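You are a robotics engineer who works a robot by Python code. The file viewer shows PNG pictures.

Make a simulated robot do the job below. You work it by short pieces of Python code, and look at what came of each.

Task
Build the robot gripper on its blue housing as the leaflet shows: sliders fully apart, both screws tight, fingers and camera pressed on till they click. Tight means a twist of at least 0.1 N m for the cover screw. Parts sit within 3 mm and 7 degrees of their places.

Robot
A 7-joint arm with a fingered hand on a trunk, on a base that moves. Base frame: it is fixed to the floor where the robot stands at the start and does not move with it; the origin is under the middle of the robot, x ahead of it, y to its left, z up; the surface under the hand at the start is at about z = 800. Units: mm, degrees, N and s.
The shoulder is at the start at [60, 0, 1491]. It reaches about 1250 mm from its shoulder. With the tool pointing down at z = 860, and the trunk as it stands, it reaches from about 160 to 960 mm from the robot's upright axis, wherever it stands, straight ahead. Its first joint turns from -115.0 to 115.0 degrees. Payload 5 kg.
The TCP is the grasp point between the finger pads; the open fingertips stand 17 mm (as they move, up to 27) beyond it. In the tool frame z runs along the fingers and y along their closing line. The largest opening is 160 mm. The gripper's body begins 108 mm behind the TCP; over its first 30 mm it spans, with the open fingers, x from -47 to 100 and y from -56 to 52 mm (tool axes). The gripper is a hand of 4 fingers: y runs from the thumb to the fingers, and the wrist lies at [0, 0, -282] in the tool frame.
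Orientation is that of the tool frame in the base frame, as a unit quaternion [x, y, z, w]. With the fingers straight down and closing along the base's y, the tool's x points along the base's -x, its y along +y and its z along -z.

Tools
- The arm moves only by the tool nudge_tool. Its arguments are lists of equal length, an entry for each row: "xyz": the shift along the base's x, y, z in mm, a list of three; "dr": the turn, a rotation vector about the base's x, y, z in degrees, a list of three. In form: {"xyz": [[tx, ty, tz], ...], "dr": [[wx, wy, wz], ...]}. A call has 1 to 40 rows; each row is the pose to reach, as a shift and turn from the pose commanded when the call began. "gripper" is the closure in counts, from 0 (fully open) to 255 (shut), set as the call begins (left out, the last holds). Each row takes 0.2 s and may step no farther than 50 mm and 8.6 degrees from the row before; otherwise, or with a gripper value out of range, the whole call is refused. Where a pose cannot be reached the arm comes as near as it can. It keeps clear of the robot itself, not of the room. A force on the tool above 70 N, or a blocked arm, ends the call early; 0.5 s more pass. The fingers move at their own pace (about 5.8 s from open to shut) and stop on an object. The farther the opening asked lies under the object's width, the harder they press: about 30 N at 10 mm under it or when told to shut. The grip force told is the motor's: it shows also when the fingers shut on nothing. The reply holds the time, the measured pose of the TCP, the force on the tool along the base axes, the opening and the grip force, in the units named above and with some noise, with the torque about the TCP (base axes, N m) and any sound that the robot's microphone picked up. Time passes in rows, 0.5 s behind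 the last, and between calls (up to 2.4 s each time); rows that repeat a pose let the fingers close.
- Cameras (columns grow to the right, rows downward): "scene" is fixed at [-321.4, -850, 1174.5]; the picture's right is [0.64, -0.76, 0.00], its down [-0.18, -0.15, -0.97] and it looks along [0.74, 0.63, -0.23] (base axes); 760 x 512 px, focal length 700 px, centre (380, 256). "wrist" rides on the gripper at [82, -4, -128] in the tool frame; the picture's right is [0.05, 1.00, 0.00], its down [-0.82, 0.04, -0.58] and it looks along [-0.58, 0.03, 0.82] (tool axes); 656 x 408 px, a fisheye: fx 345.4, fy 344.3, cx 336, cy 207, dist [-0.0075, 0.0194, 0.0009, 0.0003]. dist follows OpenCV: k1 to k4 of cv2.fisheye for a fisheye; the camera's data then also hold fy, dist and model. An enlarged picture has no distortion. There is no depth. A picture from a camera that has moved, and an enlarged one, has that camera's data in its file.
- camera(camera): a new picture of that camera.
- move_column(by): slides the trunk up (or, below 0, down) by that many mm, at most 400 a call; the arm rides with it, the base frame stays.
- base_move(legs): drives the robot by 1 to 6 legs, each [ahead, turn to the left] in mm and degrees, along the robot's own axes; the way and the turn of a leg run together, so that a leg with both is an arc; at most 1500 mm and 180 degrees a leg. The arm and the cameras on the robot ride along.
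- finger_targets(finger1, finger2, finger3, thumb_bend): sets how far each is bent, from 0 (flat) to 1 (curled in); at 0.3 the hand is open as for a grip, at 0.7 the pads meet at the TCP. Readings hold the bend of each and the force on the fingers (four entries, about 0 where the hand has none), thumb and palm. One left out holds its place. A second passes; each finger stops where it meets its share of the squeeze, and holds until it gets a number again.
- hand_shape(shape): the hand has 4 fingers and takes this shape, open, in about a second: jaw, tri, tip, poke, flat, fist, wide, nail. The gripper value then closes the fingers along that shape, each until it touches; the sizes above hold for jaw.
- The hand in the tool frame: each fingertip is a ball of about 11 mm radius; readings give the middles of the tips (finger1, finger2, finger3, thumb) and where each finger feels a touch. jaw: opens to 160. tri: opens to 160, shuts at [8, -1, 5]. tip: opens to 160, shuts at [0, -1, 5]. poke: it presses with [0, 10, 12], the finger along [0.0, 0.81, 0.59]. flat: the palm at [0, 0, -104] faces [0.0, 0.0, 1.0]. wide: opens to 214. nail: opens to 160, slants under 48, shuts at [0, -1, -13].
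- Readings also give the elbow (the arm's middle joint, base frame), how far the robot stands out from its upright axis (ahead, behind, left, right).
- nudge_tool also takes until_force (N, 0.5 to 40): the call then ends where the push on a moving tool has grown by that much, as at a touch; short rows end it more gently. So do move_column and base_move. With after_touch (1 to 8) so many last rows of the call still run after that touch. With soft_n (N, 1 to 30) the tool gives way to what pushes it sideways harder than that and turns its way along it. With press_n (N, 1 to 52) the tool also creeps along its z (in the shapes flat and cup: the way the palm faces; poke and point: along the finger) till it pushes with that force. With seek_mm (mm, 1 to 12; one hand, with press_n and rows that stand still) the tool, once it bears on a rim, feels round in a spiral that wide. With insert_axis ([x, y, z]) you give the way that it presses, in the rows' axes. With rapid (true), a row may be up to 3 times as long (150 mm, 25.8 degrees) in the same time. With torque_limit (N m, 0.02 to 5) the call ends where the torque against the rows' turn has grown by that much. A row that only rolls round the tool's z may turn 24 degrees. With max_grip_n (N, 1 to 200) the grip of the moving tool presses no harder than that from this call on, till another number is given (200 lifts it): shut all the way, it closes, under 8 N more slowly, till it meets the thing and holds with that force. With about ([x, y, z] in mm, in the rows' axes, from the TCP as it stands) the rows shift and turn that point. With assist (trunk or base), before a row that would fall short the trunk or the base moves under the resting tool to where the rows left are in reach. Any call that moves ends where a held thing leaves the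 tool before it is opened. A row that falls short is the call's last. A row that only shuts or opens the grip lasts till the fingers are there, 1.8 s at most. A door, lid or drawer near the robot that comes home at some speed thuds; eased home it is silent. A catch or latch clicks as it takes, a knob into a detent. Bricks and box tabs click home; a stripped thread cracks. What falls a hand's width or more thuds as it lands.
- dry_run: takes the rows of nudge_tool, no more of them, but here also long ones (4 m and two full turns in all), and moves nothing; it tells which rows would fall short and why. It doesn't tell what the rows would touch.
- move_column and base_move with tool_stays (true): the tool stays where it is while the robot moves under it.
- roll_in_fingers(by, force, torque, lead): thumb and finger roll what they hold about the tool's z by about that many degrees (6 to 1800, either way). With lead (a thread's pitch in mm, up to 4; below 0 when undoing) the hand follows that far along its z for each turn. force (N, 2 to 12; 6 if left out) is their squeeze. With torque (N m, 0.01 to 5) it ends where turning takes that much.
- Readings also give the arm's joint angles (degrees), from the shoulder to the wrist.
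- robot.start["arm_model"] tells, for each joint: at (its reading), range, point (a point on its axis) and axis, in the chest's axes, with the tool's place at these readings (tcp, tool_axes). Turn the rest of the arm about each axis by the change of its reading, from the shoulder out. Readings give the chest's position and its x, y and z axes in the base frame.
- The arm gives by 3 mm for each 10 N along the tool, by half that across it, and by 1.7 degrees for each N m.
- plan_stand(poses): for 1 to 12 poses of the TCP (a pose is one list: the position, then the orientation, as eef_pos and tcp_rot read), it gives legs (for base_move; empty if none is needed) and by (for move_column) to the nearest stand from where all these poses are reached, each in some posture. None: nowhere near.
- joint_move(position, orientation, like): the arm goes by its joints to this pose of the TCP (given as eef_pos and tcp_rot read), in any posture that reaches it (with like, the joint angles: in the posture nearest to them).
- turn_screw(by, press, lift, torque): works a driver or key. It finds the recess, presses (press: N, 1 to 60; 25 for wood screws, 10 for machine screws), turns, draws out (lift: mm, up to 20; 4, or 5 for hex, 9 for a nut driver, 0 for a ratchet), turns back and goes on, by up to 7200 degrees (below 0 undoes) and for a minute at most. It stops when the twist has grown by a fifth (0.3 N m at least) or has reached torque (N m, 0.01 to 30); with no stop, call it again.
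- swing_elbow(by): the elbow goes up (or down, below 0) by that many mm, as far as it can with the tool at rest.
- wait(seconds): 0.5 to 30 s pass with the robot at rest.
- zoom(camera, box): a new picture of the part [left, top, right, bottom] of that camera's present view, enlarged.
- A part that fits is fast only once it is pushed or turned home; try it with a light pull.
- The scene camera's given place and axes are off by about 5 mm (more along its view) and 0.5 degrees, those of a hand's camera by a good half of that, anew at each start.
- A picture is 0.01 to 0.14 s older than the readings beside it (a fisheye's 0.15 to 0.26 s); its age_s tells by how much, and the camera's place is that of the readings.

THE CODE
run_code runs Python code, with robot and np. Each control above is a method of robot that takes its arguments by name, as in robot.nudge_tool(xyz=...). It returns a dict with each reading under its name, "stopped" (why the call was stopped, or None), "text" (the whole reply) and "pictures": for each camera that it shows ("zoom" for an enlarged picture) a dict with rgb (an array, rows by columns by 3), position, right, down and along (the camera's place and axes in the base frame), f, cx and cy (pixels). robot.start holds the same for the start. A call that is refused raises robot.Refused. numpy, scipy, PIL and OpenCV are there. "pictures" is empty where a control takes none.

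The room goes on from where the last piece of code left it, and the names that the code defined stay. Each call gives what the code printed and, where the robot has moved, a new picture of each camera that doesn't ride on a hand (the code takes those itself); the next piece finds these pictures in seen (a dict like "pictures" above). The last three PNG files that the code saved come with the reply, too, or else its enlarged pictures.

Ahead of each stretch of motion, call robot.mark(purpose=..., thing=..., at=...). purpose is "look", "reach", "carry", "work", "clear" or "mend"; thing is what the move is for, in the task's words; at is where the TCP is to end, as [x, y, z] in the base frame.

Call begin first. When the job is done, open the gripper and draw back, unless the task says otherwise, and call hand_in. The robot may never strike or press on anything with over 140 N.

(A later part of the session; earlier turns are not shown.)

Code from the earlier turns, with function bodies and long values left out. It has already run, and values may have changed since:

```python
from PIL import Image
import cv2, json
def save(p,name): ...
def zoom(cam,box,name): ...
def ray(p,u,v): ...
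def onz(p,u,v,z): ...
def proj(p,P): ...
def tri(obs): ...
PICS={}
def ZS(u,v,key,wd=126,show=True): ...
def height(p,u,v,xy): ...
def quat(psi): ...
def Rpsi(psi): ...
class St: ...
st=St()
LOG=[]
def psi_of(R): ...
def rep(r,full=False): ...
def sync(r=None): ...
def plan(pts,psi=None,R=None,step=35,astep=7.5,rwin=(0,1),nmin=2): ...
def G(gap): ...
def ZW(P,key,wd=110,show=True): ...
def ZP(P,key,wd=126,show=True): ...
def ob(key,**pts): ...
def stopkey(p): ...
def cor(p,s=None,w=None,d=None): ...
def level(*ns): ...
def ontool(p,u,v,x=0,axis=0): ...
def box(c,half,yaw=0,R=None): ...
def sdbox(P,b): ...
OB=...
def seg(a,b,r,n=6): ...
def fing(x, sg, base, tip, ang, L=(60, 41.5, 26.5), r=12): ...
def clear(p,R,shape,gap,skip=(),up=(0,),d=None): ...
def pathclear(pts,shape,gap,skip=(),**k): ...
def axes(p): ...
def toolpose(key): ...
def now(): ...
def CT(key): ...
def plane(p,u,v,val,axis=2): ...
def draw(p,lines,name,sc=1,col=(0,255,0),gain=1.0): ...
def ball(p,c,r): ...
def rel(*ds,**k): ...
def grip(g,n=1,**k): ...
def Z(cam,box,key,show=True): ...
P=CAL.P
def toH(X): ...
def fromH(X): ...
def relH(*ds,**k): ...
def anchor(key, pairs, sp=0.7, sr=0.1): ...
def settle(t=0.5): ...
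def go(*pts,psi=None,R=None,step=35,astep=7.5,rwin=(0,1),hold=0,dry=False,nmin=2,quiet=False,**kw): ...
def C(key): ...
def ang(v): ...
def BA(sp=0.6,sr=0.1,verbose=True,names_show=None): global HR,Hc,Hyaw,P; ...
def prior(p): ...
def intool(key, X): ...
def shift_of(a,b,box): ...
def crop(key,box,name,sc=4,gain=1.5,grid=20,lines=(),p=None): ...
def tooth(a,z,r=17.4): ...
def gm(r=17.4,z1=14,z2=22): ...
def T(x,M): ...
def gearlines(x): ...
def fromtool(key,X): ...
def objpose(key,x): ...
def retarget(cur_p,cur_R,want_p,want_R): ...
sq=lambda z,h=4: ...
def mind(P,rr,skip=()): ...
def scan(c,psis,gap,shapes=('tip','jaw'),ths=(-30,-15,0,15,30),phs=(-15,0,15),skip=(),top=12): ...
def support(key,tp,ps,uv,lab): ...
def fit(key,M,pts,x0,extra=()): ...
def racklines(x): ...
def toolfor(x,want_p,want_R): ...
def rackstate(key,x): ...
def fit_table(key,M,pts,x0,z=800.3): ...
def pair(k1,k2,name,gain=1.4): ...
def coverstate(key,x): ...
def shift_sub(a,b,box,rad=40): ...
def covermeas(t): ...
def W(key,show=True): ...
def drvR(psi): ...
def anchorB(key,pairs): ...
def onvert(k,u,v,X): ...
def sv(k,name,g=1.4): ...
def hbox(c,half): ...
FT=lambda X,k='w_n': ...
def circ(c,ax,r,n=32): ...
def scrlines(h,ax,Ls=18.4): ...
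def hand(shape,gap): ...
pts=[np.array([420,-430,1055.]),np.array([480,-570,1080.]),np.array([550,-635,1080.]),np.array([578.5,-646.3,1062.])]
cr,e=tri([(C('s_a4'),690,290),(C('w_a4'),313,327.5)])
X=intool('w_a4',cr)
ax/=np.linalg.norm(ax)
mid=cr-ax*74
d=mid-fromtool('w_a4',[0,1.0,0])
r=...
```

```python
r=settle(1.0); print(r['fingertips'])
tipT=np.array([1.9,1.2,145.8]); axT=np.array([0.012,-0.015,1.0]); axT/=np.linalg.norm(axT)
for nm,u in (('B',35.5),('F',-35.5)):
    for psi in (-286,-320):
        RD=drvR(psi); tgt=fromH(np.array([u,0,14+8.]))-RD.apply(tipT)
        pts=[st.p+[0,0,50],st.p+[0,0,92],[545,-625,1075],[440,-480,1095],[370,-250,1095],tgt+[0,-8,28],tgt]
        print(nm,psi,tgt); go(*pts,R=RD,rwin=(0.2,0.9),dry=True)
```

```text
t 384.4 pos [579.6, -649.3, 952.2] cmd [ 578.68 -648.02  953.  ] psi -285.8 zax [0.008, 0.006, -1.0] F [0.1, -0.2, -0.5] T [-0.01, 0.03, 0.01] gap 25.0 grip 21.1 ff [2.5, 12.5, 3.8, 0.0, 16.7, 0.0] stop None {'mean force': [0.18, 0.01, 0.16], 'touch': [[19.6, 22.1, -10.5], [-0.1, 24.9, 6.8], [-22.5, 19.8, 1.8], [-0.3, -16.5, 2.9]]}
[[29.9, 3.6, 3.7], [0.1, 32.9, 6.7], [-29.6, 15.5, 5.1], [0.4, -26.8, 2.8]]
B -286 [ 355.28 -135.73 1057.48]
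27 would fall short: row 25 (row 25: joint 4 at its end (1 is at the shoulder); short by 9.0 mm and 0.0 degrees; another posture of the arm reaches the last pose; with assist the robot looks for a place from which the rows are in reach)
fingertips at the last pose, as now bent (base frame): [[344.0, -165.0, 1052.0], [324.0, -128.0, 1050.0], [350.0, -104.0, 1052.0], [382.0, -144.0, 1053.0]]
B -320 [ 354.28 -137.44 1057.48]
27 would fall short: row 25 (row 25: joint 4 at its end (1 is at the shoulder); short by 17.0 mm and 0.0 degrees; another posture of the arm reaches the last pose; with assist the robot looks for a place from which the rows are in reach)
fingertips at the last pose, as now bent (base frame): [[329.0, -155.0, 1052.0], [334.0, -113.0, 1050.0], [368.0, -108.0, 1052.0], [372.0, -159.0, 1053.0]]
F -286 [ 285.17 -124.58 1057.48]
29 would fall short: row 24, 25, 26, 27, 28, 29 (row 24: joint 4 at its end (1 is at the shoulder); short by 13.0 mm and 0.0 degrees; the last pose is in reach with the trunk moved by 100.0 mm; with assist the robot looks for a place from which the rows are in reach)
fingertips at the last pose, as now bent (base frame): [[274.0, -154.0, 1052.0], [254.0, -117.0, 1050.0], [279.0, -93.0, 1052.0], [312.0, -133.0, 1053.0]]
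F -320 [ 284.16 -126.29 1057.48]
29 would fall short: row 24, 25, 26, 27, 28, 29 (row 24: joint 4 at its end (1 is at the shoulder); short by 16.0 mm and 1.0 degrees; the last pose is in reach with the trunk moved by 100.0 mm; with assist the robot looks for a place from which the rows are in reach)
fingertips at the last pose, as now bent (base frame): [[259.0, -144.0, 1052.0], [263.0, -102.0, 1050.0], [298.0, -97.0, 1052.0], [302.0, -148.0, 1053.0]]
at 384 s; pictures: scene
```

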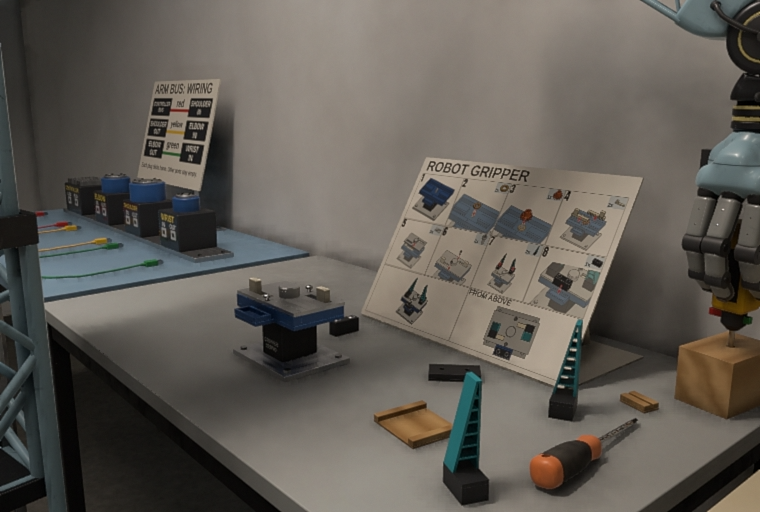

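```python
for l in LOG:
    if 172<l['time']<200: print(l['time'],l['eef_pos'],l['finger_gap'],l['grasp_force'],l['finger forces'],l['fingertips'])
```

```text
175.5 [577.8, -648.3, 1065.8] 57.6 0.2 [0.1, 0.0, 0.0, 0.1, 0.1, 0.0] [[30.2, 38.5, 6.8], [-0.1, 38.8, 5.5], [-29.3, 39.6, 5.7], [0.5, -42.0, 3.6]]
176.0 [577.9, -648.5, 1065.6] 57.6 0.0 [0.1, 0.0, 0.0, 0.0, 0.0, 0.0] [[30.2, 38.5, 6.8], [-0.1, 38.8, 5.5], [-29.3, 39.6, 5.7], [0.5, -42.0, 3.6]]
178.7 [580.1, -646.7, 955.0] 57.6 0.1 [0.0, 0.0, 0.1, 0.1, 0.0, 0.0] [[30.2, 38.5, 6.8], [-0.1, 38.8, 5.5], [-29.3, 39.6, 5.7], [0.5, -42.0, 3.6]]
179.2 [579.9, -646.9, 954.9] 57.6 0.0 [0.1, 0.0, 0.1, 0.0, 0.0, 0.0] [[30.2, 38.5, 6.8], [-0.1, 38.8, 5.5], [-29.3, 39.6, 5.7], [0.5, -42.0, 3.6]]
182.7 [580.2, -646.9, 951.8] 22.6 29.3 [5.8, 13.9, 5.0, 0.0, 23.5, 0.0] [[30.1, 3.2, 3.7], [0.2, 32.3, 5.4], [-29.7, 3.1, 3.9], [-0.1, -27.1, 2.3]]
183.2 [580.3, -646.8, 951.8] 22.6 30.1 [5.8, 14.2, 5.1, 0.0, 23.5, 0.0] [[30.1, 3.2, 3.7], [0.2, 32.3, 5.4], [-29.7, 3.1, 3.9], [-0.1, -27.1, 2.3]]
186.6 [578.0, -648.5, 1038.0] 21.8 30.3 [5.9, 17.0, 4.9, 0.0, 23.3, 0.1] [[29.6, 4.1, 4.2], [0.2, 32.3, 5.4], [-30.5, 5.7, 5.0], [-0.1, -27.1, 2.3]]
187.1 [577.1, -647.3, 1037.4] 21.4 30.1 [5.7, 17.6, 5.0, 0.0, 23.1, 0.1] [[29.2, 4.1, 4.3], [0.2, 32.3, 5.4], [-30.5, 5.7, 5.0], [-0.1, -27.1, 2.3]]
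192.6 [428.8, -363.1, 979.0] 21.9 30.2 [5.5, 18.0, 4.6, 0.0, 22.3, 0.0] [[30.5, 5.7, 5.1], [0.2, 32.3, 5.4], [-30.5, 5.7, 5.0], [-0.3, -26.3, 2.8]]
193.1 [429.0, -363.0, 979.2] 21.9 30.6 [5.5, 18.0, 4.6, 0.1, 22.1, 0.1] [[30.5, 5.7, 5.1], [0.2, 32.3, 5.4], [-30.5, 5.7, 5.0], [-0.3, -26.3, 2.8]]
193.6 [427.9, -365.7, 975.0] 21.9 29.8 [5.6, 18.0, 4.6, 0.1, 22.1, 0.0] [[30.5, 5.7, 5.1], [0.2, 32.3, 5.4], [-30.5, 5.7, 5.0], [-0.3, -26.3, 2.8]]
194.1 [428.0, -365.4, 975.2] 21.9 30.2 [5.4, 18.0, 4.7, 0.1, 22.2, 0.1] [[30.5, 5.7, 5.1], [0.2, 32.3, 5.4], [-30.5, 5.7, 5.0], [-0.3, -26.3, 2.8]]
at 384 s; pictures: none, as the robot has not moved
```

```python
r=grip(255,n=1,max_grip_n=200)
robot.mark(purpose='carry',thing='electric driver',at=[355.3,-135.7,1057.5])
r=robot.move_column(by=130); st.p=st.p+[0,0,130]; rep(r); print(r['trunk travel left (down, up)'],r['fingertips'])
ZW([335,90],'w_a6',40,True); ZW([350,332],'w_a6t',100,False); ZP(st.p+[0,0,-100],'s_a6',150,True)
```

```text
t 384.7 pos [579.5, -649.3, 952.3] cmd [ 578.68 -648.02  953.  ] psi -285.8 zax [0.008, 0.003, -1.0] F [0.6, 0.1, 0.2] T [0.03, 0.03, 0.03] gap 24.7 grip 21.6 ff [2.7, 12.3, 3.7, 0.1, 16.7, 0.0] stop None {'mean force': [0.3, 0.15, 0.07], 'touch': [[19.9, 21.7, -11.3], [-0.4, 25.2, 7.3], [-21.6, 19.3, 2.2], [-0.4, -17.2, 3.0]], "joints allow a turn about the tool's z of": [60.0, -340.0]}
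[[29.8, 4.2, 5.4], [0.1, 32.9, 6.7], [-29.6, 15.5, 5.1], [0.4, -26.8, 2.8]]
t 386.9 pos [580.5, -648.9, 1081.8] cmd [ 578.68 -648.02 1083.  ] psi -285.8 zax [0.009, 0.004, -1.0] F [0.1, 0.5, -3.9] T [0.01, -0.02, -0.05] gap 24.2 grip 30.1 ff [3.4, 17.8, 5.3, 0.0, 23.3, 0.0] stop None {'touch': [[20.3, 24.2, -11.4], [0.7, 26.1, 5.7], [-21.9, 19.3, -0.1], [0.2, -15.9, 3.2]]}
[-977.0, 13.0] [[29.9, 2.8, 3.2], [-0.4, 34.3, 6.7], [-29.9, 14.7, 5.7], [0.0, -25.1, 2.9]]
at 387 s; pictures: scene, w_a6.png, s_a6.png
```

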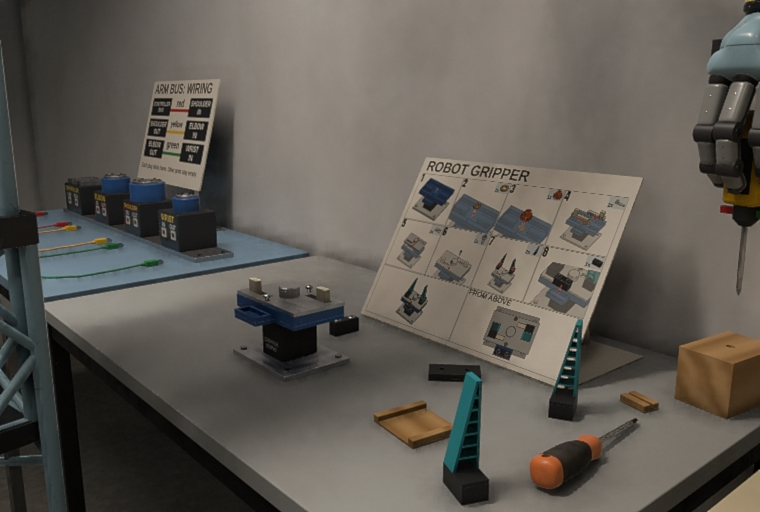

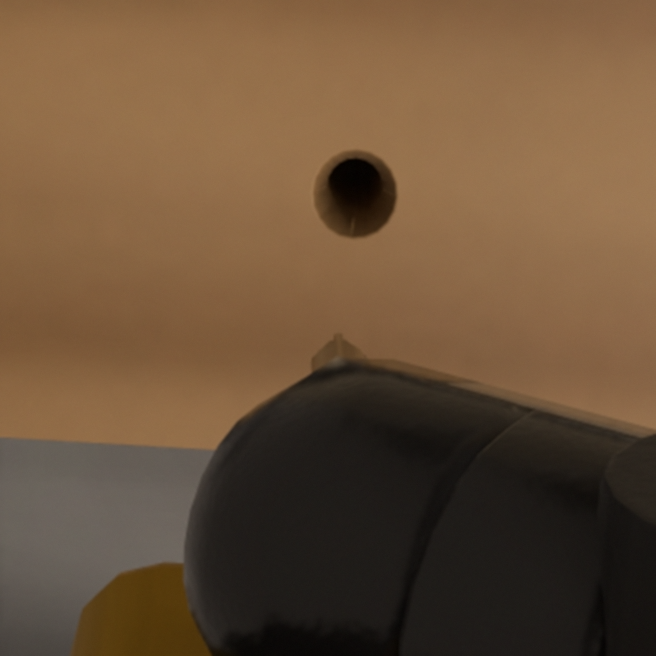

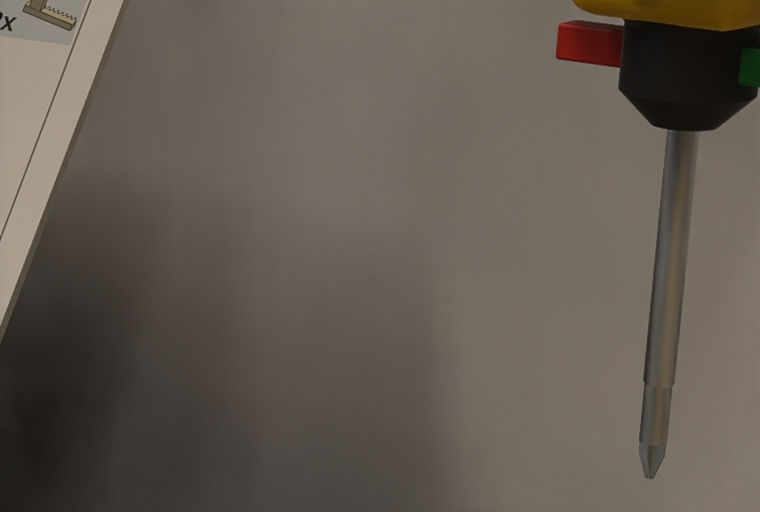

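```python
def crossT(k,z=-73.0):
    im=PICS[k]['rgb'].astype(float); g=cv2.GaussianBlur(im,(0,0),2); m=((g[...,0]-g[...,2])<12)&(g.sum(2)<70); m[:150]=0; m[460:]=0; m[:,:60]=0; m[:,600:]=0
    ys,xs=np.nonzero(m); u,v=xs.mean(),ys.mean(); o,d=ray(CT(k),u,v); return o+d*(z-o[2])/d[2],(round(u,1),round(v,1),len(xs))
sh,e=tri([(C('s_a6'),653.5,443),(C('w_a6'),338,360)]); shT=intool('w_a6',sh); print(sh,e,shT)
cT,i=crossT('w_a6t'); print(cT,i,crossT('w_jt'))
axT=shT-cT; axT/=np.linalg.norm(axT); tipT=shT+8.6*axT; print(np.round(axT,4).tolist(),tipT)
print('shaft top seen',onvert('s_a6',683,130,sh)-sh, 'model',fromtool('w_a6',shT-axT*77)-sh)
RD=drvR(-286); tgt=fromH(np.array([35.5,0,14+8.]))-RD.apply(tipT)
pts=[[520,-600,1090],[435,-470,1095],[372,-250,1092],tgt+[0,-8,26],tgt]
print(tgt,pathclear([np.array(p,float) for p in pts],'drv',24,skip=('driver','bar'),R=RD)); go(*pts,R=RD,dry=True)
```

```text
[ 577.72 -649.08  944.72] [0.21, 0.21] [  1.99   1.87 136.21]
[ -4.97   7.38 -73.  ] (np.float64(341.6), np.float64(359.7), 10811) (array([ -1.67,   6.05, -73.  ]), (np.float64(319.5), np.float64(319.4), 10776))
[0.0333, -0.0263, 0.9991] [  2.28   1.64 144.81]
shaft top seen [-0.39  1.75 75.96] model [-1.74  2.76 76.91]
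[ 356.53 -138.89 1056.41] [('scrB', 4), ('housing', 13), ('knob7', 17), ('knob0', 17)]
23 every row is in reach
fingertips at the last pose, as now bent (base frame): [[346.0, -168.0, 1050.0], [325.0, -131.0, 1049.0], [352.0, -107.0, 1052.0], [382.0, -147.0, 1052.0]]
at 387 s; pictures: scene
```

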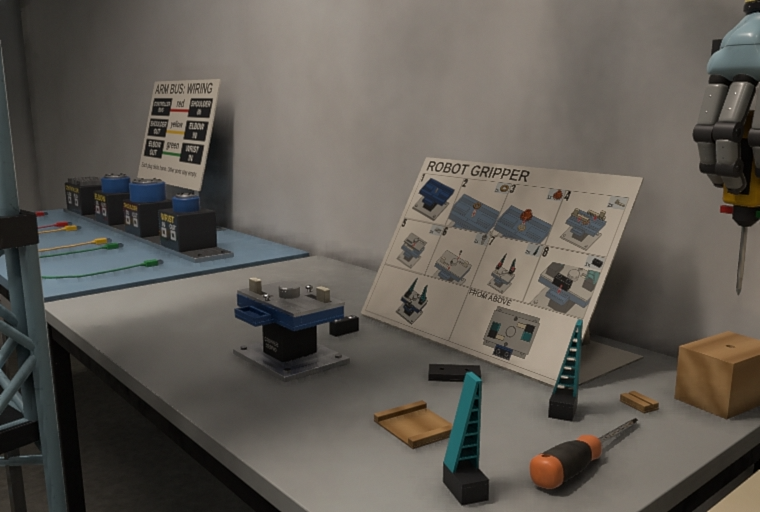

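```python
cT,i=crossT('w_a6t',-74.6); axT=shT-cT; axT/=np.linalg.norm(axT); tipT=shT+8.6*axT; print(np.round(axT,4).tolist(),tipT)
RD=drvR(-286); tgt=fromH(np.array([35.5,0,14+7.]))-RD.apply(tipT)+[-1.2,0.5,0]
pts=[[520,-600,1090],[435,-470,1095],[372,-250,1092],tgt+[0,-8,26],tgt]
go(*pts,R=RD); st.psi=-286; r=settle(); print(r['joint angles'])
SB=fromH(np.array([35.5,0,14.])); SF=fromH(np.array([-35.5,0,14.]))
ZP(SB+[0,0,4],'s_a7',50,True); ZW([335,90],'w_a7',40,True)
```

```text
[0.021, -0.0249, 0.9995] [  2.17   1.66 144.81]
t 391.9 pos [354.6, -137.6, 1054.1] cmd [ 355.6  -136.73 1055.44] psi -286.1 zax [-0.011, 0.032, -0.999] F [-1.1, -0.6, -2.8] T [0.01, -0.03, -0.02] gap 23.9 grip 30.1 ff [3.4, 18.7, 5.3, 0.0, 22.9, 0.0] stop None {'touch': [[19.5, 23.5, -10.4], [0.3, 26.8, 5.9], [-21.7, 19.0, 0.0], [0.0, -15.2, 3.0]], "joints allow a turn about the tool's z of": [160.0, -150.0]}
t 392.4 pos [355.1, -137.5, 1054.1] cmd [ 355.6  -136.73 1055.44] psi -286.1 zax [-0.011, 0.032, -0.999] F [0.3, -0.5, -2.8] T [-0.01, -0.01, 0.0] gap 23.9 grip 29.6 ff [3.5, 18.6, 5.2, 0.0, 23.0, 0.0] stop None {'mean force': [0.19, -0.12, -3.11], 'touch': [[19.3, 23.6, -11.1], [0.0, 27.0, 5.8], [-21.6, 19.3, -0.1], [0.2, -15.0, 3.3]]}
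[-8.4, 75.8, -28.7, 136.3, 131.1, 40.7, 57.4]
at 392 s; pictures: scene, s_a7.png, w_a7.png
```

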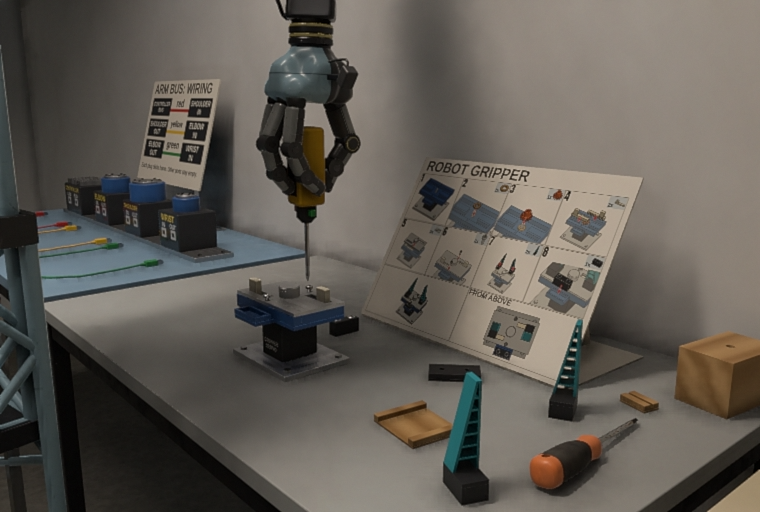

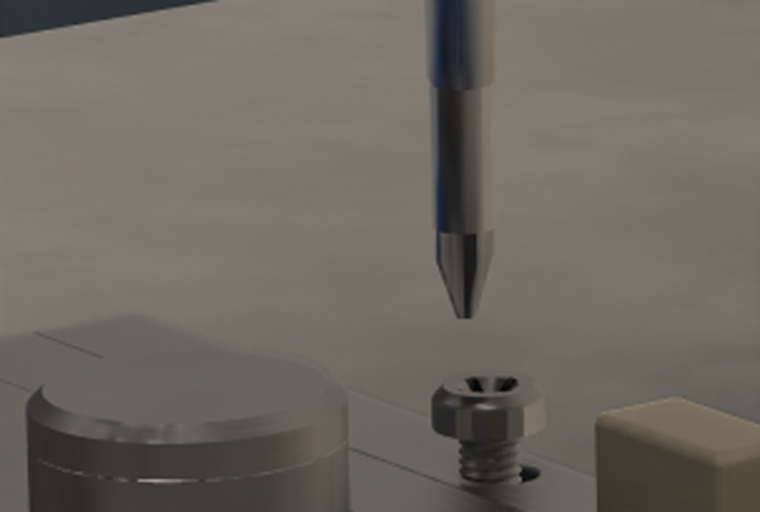

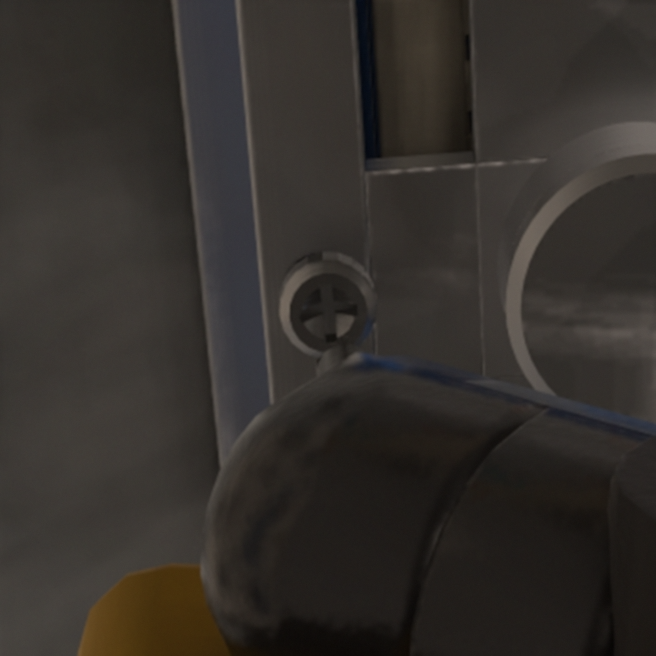

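```python
crop('w_a7',[265,240,400,400],'c1.png',5,2.0)
hd,e=tri([(C('s_a7'),488.5,385),(C('w_a7'),326.5,310)]); print('head',hd,e,toH(hd))
sh,e=tri([(C('s_a7'),464.5,228),(C('w_a7'),343,369)]); shT=intool('w_a7',sh); print(sh,e,shT)
ZW([350,332],'w_a7t',100,False); cT,i=crossT('w_a7t',-74.6); print(cT,i)
ax=fromtool('w_a7',shT)-fromtool('w_a7',cT); ax/=np.linalg.norm(ax); print(np.round(ax,4).tolist()); print(hd-(sh+8.6*ax))
```

```text
head [ 352.17 -135.31  903.67] [0.5, 0.5] [35.74 -0.33 13.97]
[ 351.01 -133.63  919.2 ] [0.47, 0.47] [  1.32   2.76 135.24]
[ -2.49   7.56 -74.6 ] (np.float64(350.8), np.float64(360.6), 10681)
[0.0049, 0.0063, -1.0]
[ 1.12 -1.74 -6.93]
at 392 s; pictures: c1.png
```

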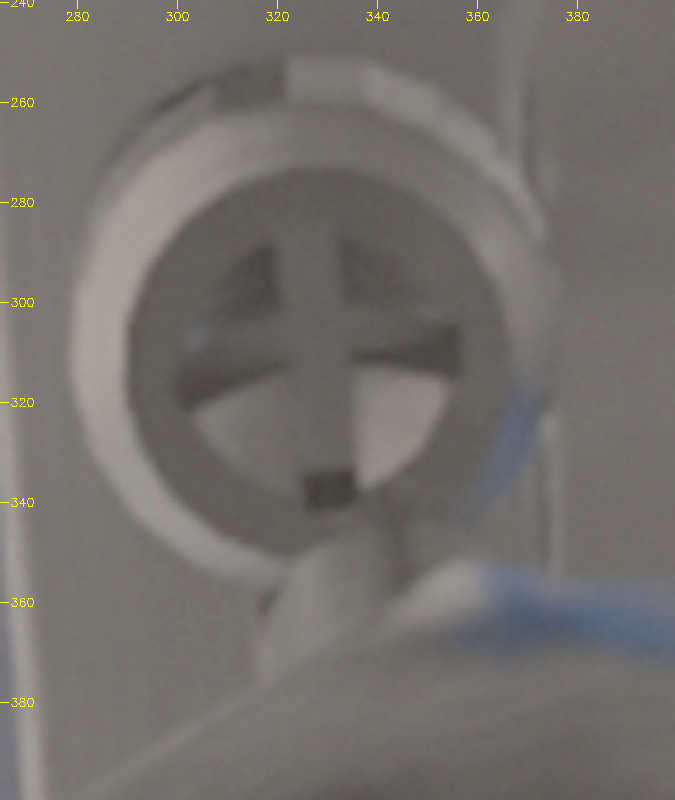

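```python
robot.mark(purpose='reach',thing='screw',at=[356.8,-138.4,1046.0])
rel([1.2,-1.7,-5.2],step=2); settle()
ZP(SB+[0,0,4],'s_a8',50,True); ZW([335,90],'w_a8',40,True)
```

```text
t 393.9 pos [358.2, -138.6, 1049.3] cmd [ 356.8  -138.43 1050.24] psi -286.1 zax [-0.011, 0.032, -0.999] F [0.0, 0.9, -3.0] T [-0.02, -0.02, -0.01] gap 23.1 grip 29.7 ff [3.1, 19.2, 5.3, 0.0, 23.0, 0.0] stop None {'touch': [[19.4, 23.9, -11.1], [0.1, 27.2, 5.6], [-21.3, 19.0, 1.9], [-0.6, -14.9, 3.2]], "joints allow a turn about the tool's z of": [160.0, -150.0]}
t 394.4 pos [358.0, -138.5, 1049.4] cmd [ 356.8  -138.43 1050.24] psi -286.1 zax [-0.011, 0.032, -0.999] F [0.5, 1.3, -3.1] T [-0.01, -0.01, -0.01] gap 23.1 grip 30.0 ff [3.1, 19.2, 5.2, 0.0, 23.0, 0.0] stop None {'mean force': [0.06, 0.37, -3.7], 'touch': [[20.5, 23.5, -11.3], [-0.9, 27.3, 5.4], [-22.1, 19.9, 1.2], [0.3, -14.7, 3.4]]}
at 394 s; pictures: scene, s_a8.png, w_a8.png
```

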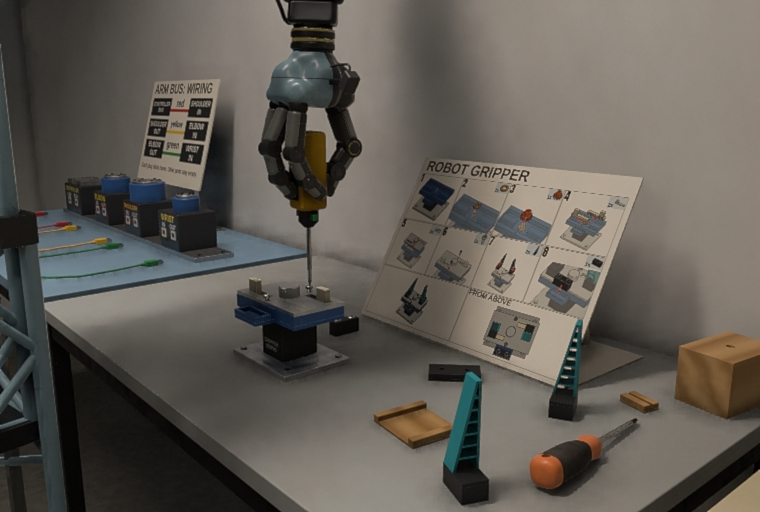

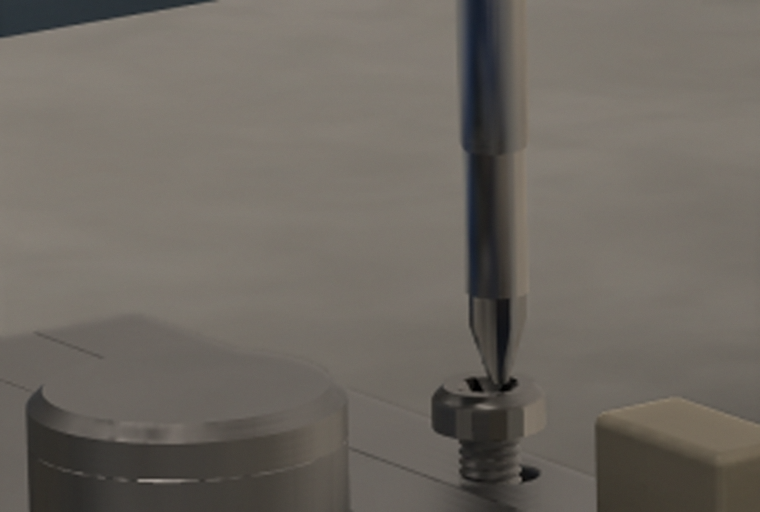

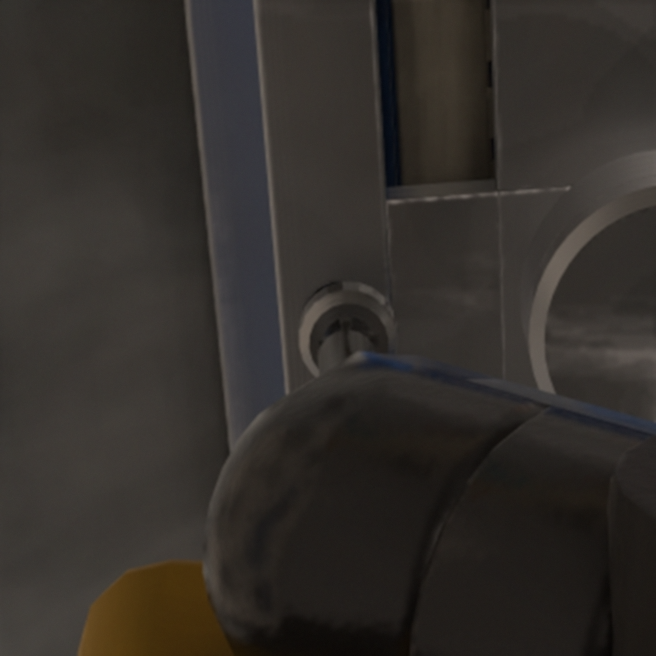

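```python
r=rel([-0.3,0.5,-1.0],[-0.3,0.5,-6],step=0.8,until_force=3)
ZP(SB+[0,0,4],'s_a9',50,True)
robot.mark(purpose='work',thing='screw',at=[356.5,-137.9,1041.0])
def press(n,F,**kw):
    p0=np.array(st.last['eef_pos'],float)
    r=robot.nudge_tool(xyz=[[0,0,0]]*n,dr=[[0,0,0]]*n,press_n=F,insert_axis=[0,0,-1],**kw); rep(r); return r
print(np.array(r['eef_pos']))
```

```text
t 397.0 pos [357.7, -137.8, 1043.5] cmd [ 356.5  -137.93 1044.24] psi -286.1 zax [-0.011, 0.032, -0.999] F [0.3, -0.1, -3.1] T [0.0, 0.01, 0.0] gap 23.0 grip 30.0 ff [3.2, 19.4, 5.3, 0.0, 22.9, 0.2] stop stopped in row 11: the force on the tool changed by as much as was asked; the commanded pose now lies on the row's line, as far along as the tool got {'touch': [[21.2, 23.8, -10.4], [-0.5, 27.6, 5.3], [-21.8, 18.3, 0.3], [-0.9, -14.5, 3.3]], "joints allow a turn about the tool's z of": [160.0, -140.0], 'stopped in row 11': "the force on the tool changed by as much as was asked; the commanded pose now lies on the row's line, as far along as the tool got"}
[ 357.7 -137.8 1043.5]
at 397 s; pictures: scene, s_a9.png
```

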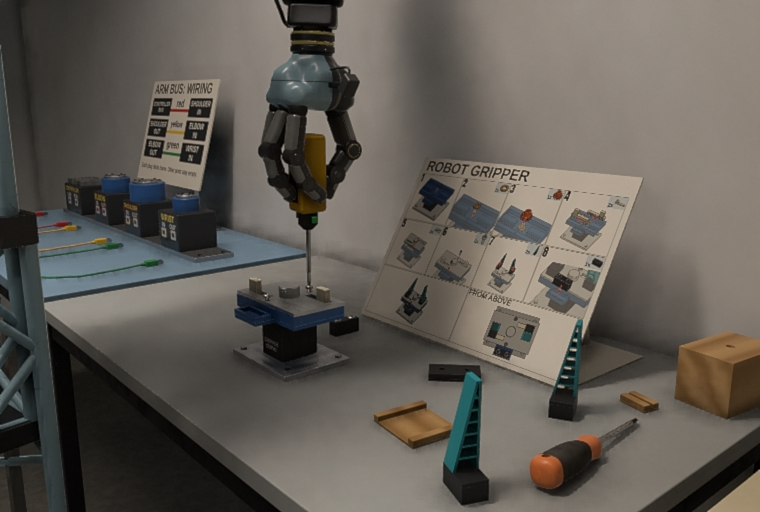

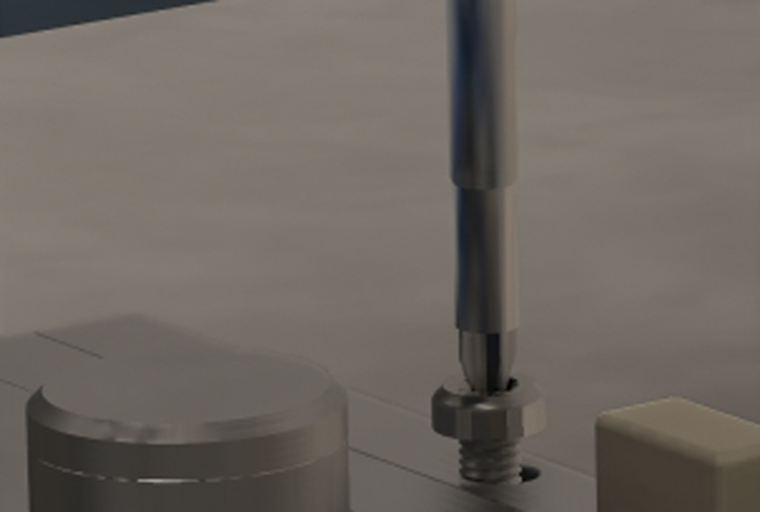

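```python
for i in range(1):
    r=press(10,10)
    ZP(SB+[0,0,4],'s_b1',50,True)
print(r['text'])
```

```text
t 399.5 pos [356.4, -140.1, 1042.6] cmd [ 356.5  -137.93 1044.24] psi -286.1 zax [-0.011, 0.032, -0.999] F [0.1, 0.0, 5.9] T [0.02, 0.02, 0.04] gap 23.4 grip 29.8 ff [3.4, 19.3, 5.4, 0.0, 22.7, 0.1] stop None {'mean force': [0.37, -0.19, 5.01], 'touch': [[20.1, 25.0, -11.1], [0.2, 27.5, 5.9], [-22.8, 21.0, 0.4], [-0.2, -15.2, 3.0]], "joints allow a turn about the tool's z of": [160.0, -140.0]}
time: 399.5
eef_pos: [356.4, -140.1, 1042.6]
tcp_rot: [-0.601, 0.799, 0.016, 0.005]
wrist_force: [0.1, 0.0, 5.9]
mean force: [0.37, -0.19, 5.01]
torque: [0.02, 0.02, 0.04]
finger_gap: 23.4
grasp_force: 29.8
shape: jaw
bend: [0.72, 0.58, 0.69, 0.63]
finger forces: [3.4, 19.3, 5.4, 0.0, 22.7, 0.1]
fingertips: [[29.9, 3.2, 5.7], [0.5, 35.2, 6.2], [-29.9, 14.7, 5.7], [-0.3, -24.2, 3.7]]
touch: [[20.1, 25.0, -11.1], [0.2, 27.5, 5.9], [-22.8, 21.0, 0.4], [-0.2, -15.2, 3.0]]
joint angles: [-8.0, 77.1, -28.2, 135.1, 131.7, 40.8, 57.3]
elbow: [552.2, 50.5, 1697.5]
joints allow a turn about the tool's z of: [160.0, -140.0]
trunk travel left (down, up): [-977.0, 13.0]
robot x, y, heading: [-1.2, -0.5, -0.1]
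stands out: [633.0, 310.0, 350.0, 350.0]
chest position: [0.3, 0.2, 1622.1]
chest axes: [[1.0, 0.0, 0.0], [0.0, 1.0, -0.0001], [0.0, 0.0001, 1.0]]
at 400 s; pictures: scene, s_b1.png
```

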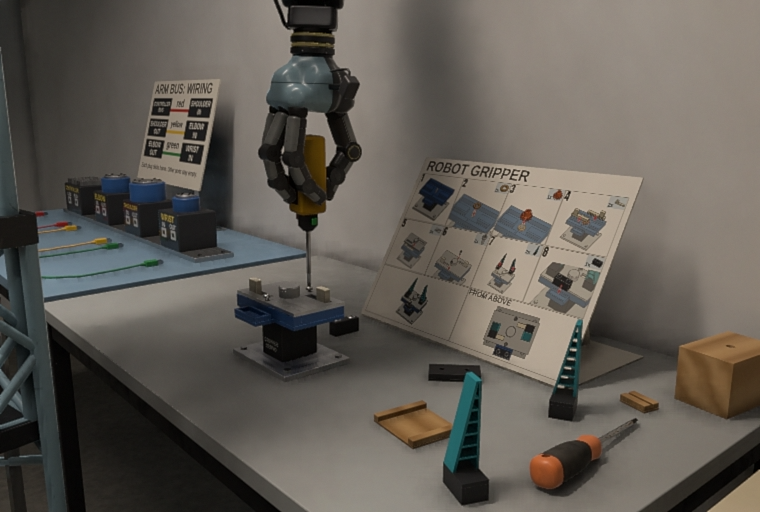

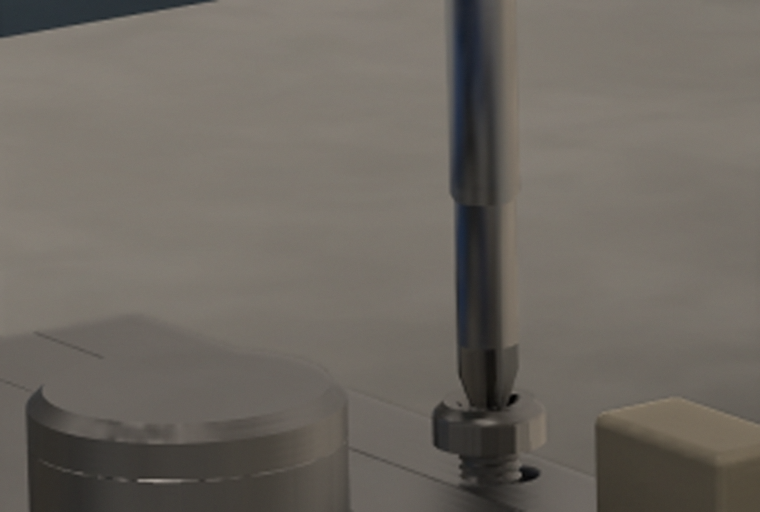

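```python
r=press(14,10)
ZP(SB+[0,0,4],'s_b2',50,True)
```

```text
t 406.1 pos [356.3, -138.8, 1040.5] cmd [ 356.5  -137.93 1044.24] psi -286.1 zax [-0.011, 0.032, -0.999] F [-0.9, 0.1, 5.6] T [0.01, -0.04, 0.02] gap 23.9 grip 29.4 ff [3.5, 19.4, 5.5, 0.0, 22.8, 0.0] stop None {'mean force': [0.21, 0.07, 5.76], 'touch': [[19.9, 24.3, -10.9], [0.3, 26.7, 5.7], [-21.5, 20.2, 0.9], [0.2, -15.5, 3.0]], "joints allow a turn about the tool's z of": [160.0, -140.0]}
at 407 s; pictures: scene, s_b2.png
```

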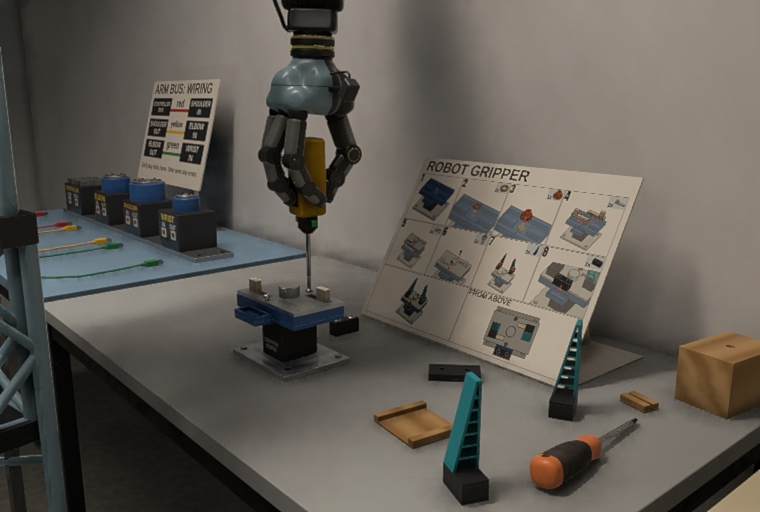

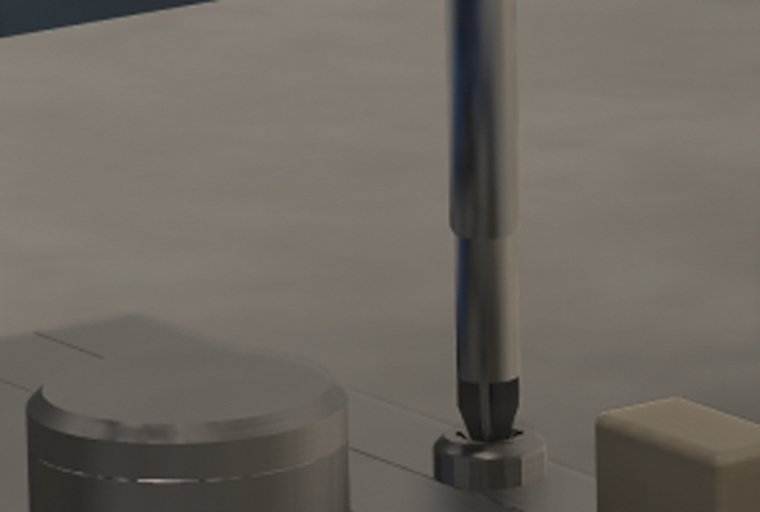

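```python
print(r['text'][-300:])
ks=[]
for i in range(3):
    r=settle(); ZP(SB+[0,0,-2],'s_b3%d'%i,50,False); ZW([335,90],'w_b3%d'%i,40,False); ks.append(i)
g=lambda a:np.clip(255*(a/255.)**(1/1.8),0,255).astype(np.uint8)
a=np.hstack([g(PICS['s_b3%d'%i]['rgb'][270:450,410:570]) for i in ks]); b=np.hstack([g(PICS['w_b3%d'%i]['rgb'][260:400,270:430]) for i in ks])
Image.fromarray(cv2.resize(np.vstack([a,b]),None,fx=3,fy=3,interpolation=cv2.INTER_CUBIC)).save('c1.png')
```

```text
, 1694.9]
joints allow a turn about the tool's z of: [160.0, -140.0]
trunk travel left (down, up): [-977.0, 13.0]
robot x, y, heading: [-1.2, -0.5, -0.1]
stands out: [634.0, 310.0, 350.0, 350.0]
chest position: [0.3, 0.2, 1622.0]
chest axes: [[1.0, 0.0, 0.0], [0.0, 1.0, -0.0001], [0.0, 0.0001, 1.0]]
t 408.3 pos [356.4, -138.7, 1040.0] cmd [ 356.5  -137.93 1044.24] psi -285.4 zax [-0.013, 0.03, -0.999] F [1.0, 0.2, 5.3] T [0.02, -0.03, 0.21] gap 24.2 grip 30.0 ff [4.7, 19.9, 4.2, 0.1, 22.5, 0.1] stop None {'mean force': [0.2, 0.2, 5.26], 'touch': [[20.6, 24.5, -11.4], [-0.5, 28.4, 5.9], [-20.9, 19.2, 1.0], [0.4, -14.6, 2.8]]}
t 408.9 pos [356.4, -138.8, 1040.0] cmd [ 356.5  -137.93 1044.24] psi -285.1 zax [-0.013, 0.03, -0.999] F [0.1, -0.8, 4.6] T [0.03, -0.02, 0.63] gap 24.2 grip 30.0 ff [6.9, 20.1, 3.1, 0.0, 22.8, 0.0] stop None {'mean force': [0.3, -0.1, 4.36], 'touch': [[20.6, 25.4, -10.8], [0.0, 27.6, 5.7], [-21.4, 18.6, 1.0], [0.4, -13.7, 2.5]]}
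t 409.5 pos [356.4, -138.9, 1040.0] cmd [ 356.5  -137.93 1044.24] psi -285.4 zax [-0.011, 0.031, -0.999] F [0.7, -0.7, 4.2] T [0.0, -0.02, 0.21] gap 24.2 grip 30.2 ff [4.8, 20.0, 4.3, 0.1, 22.4, 0.1] stop None {'mean force': [0.63, 0.35, 4.69], 'touch': [[20.6, 25.4, -11.0], [0.4, 28.0, 6.7], [-20.7, 19.5, 0.0], [-0.3, -14.6, 2.9]]}
at 410 s; pictures: scene, c1.png
```

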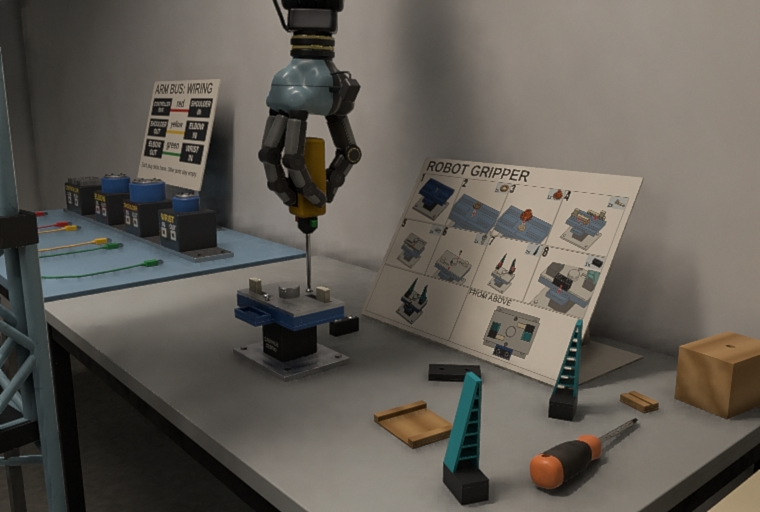

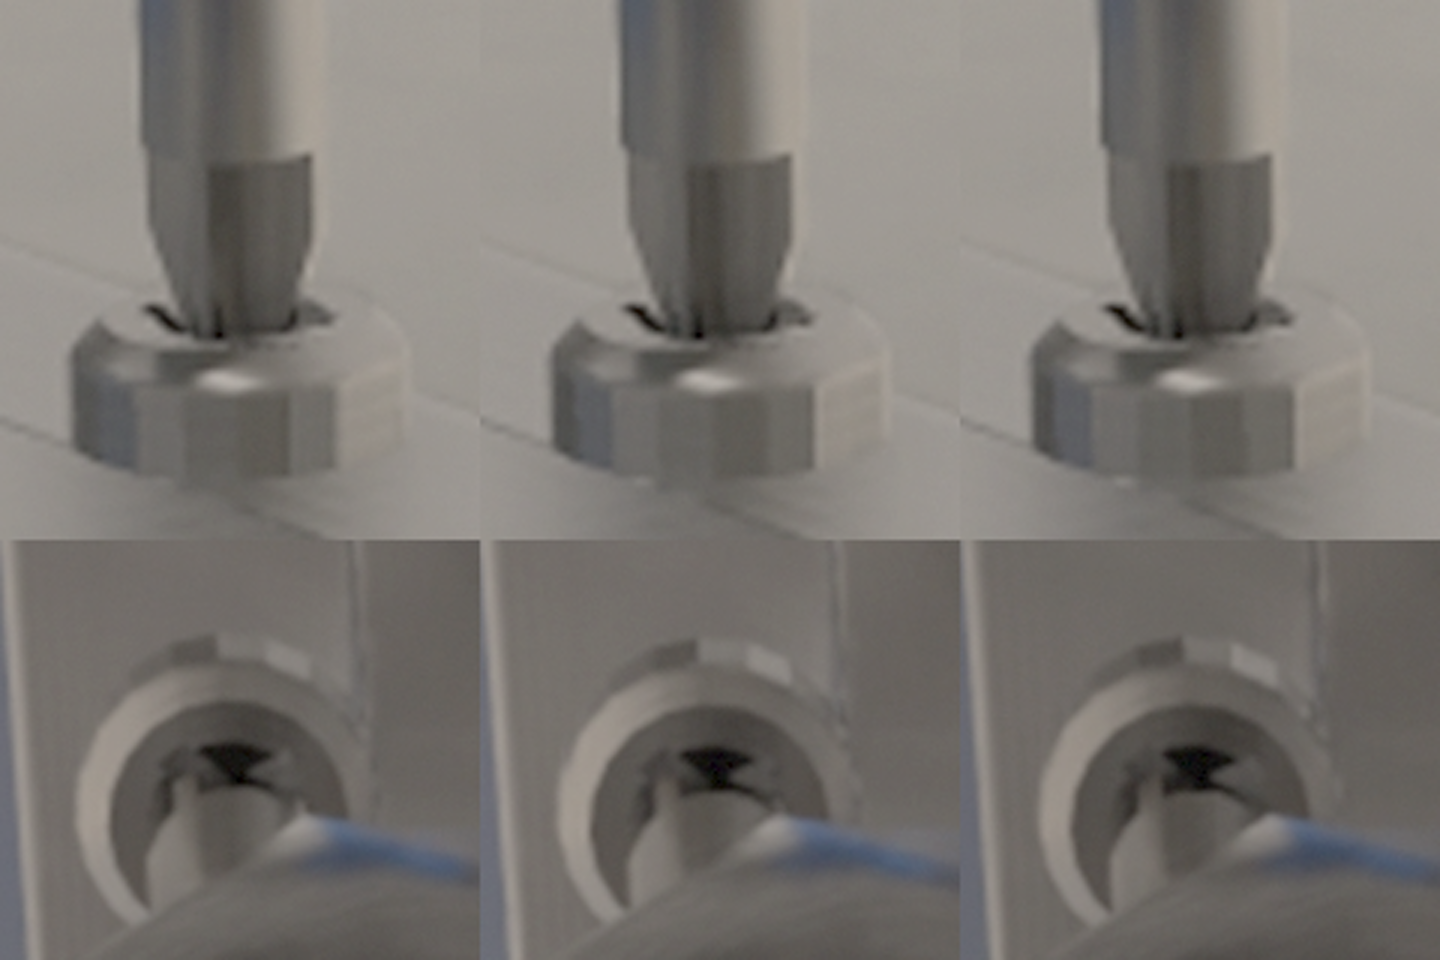

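```python
st.p[2]=1038.4
robot.mark(purpose='reach',thing='screw',at=[286.4,-126.7,1045.0])
tgt=np.array([286.4,-126.7,1053.0])
pts=[st.p+[0,0,12],st.p+[-4,0.6,27],[321,-132,1069],tgt+[4,-0.6,12],tgt]
go(*pts,step=12); settle()
ZP(SF+[0,0,4],'s_b4',50,True); ZW([335,90],'w_b4',40,True)
```

```text
t 412.4 pos [288.1, -127.6, 1052.1] cmd [ 286.4 -126.7 1053. ] psi -285.9 zax [-0.013, 0.03, -0.999] F [-0.2, 1.1, -3.1] T [0.01, -0.02, -0.02] gap 21.8 grip 30.5 ff [4.5, 16.3, 7.0, 0.1, 22.2, 0.0] stop None {'touch': [[20.1, 22.8, -15.0], [0.2, 29.0, 7.3], [-22.0, 19.1, -3.3], [0.0, -12.9, 3.6]], "joints allow a turn about the tool's z of": [160.0, -110.0]}
t 412.9 pos [287.9, -127.4, 1052.3] cmd [ 286.4 -126.7 1053. ] psi -285.9 zax [-0.013, 0.03, -0.999] F [0.2, -0.8, -3.0] T [0.0, -0.01, -0.02] gap 22.1 grip 29.8 ff [4.2, 17.1, 7.1, 0.0, 22.0, 0.0] stop None {'mean force': [0.05, 0.06, -3.48], 'touch': [[20.4, 23.7, -15.9], [0.5, 28.8, 6.7], [-22.6, 20.9, -2.8], [0.3, -13.2, 3.2]]}
at 413 s; pictures: scene, s_b4.png, w_b4.png
```

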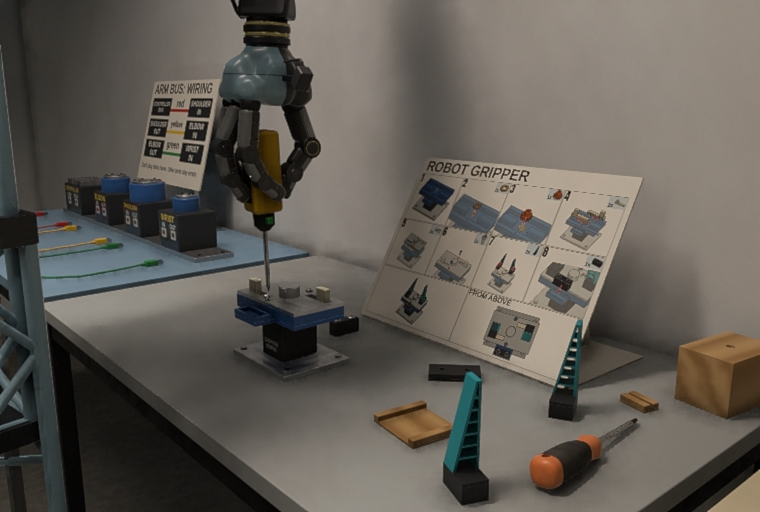

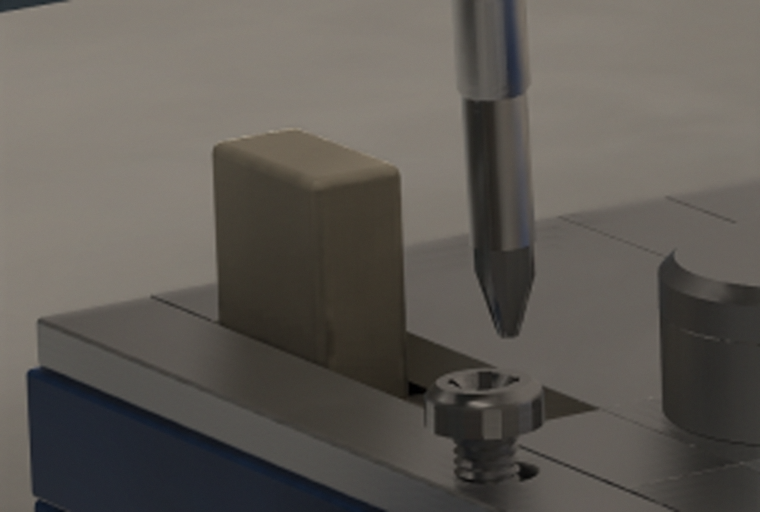

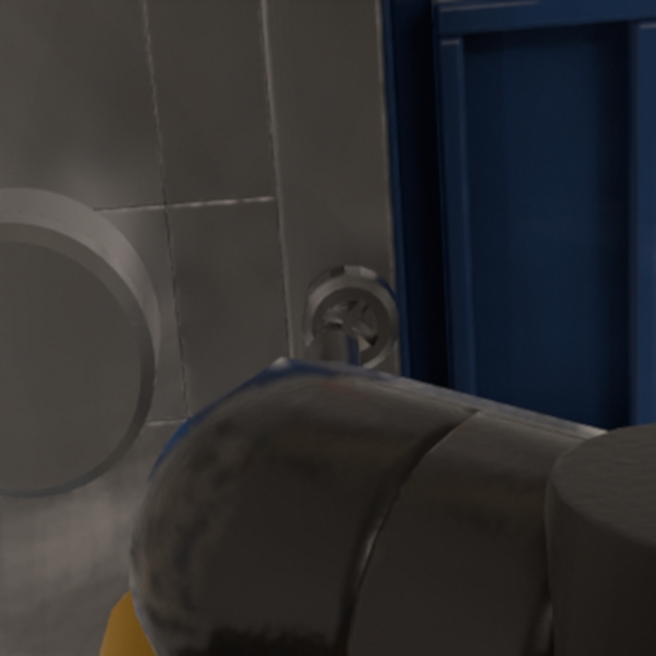

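```python
crop('w_b4',[280,250,415,400],'c1.png',5,2.0)
hd,e=tri([(C('s_b4'),483,380),(C('w_b4'),351,324)]); print('head',hd,e,toH(hd))
sh,e=tri([(C('s_b4'),504,243),(C('w_b4'),334,349)]); shT=intool('w_b4',sh); print(sh,e,shT)
ZW([350,332],'w_b4t',100,False); cT,i=crossT('w_b4t',-74.8); print(cT,i)
ax=fromtool('w_b4',shT)-fromtool('w_b4',cT); ax/=np.linalg.norm(ax); print(np.round(ax,4).tolist()); print(hd-(sh+8.6*ax))
```

```text
head [ 281.22 -124.16  903.89] [0.02, 0.02] [-36.08  -0.47  14.19]
[ 282.85 -125.99  916.9 ] [0.12, 0.12] [  3.54   1.39 135.33]
[ -2.46  11.53 -74.8 ] (np.float64(434.0), np.float64(366.5), 10986)
[0.0254, -0.0113, -0.9996]
[-1.85  1.93 -4.41]
at 413 s; pictures: c1.png
```

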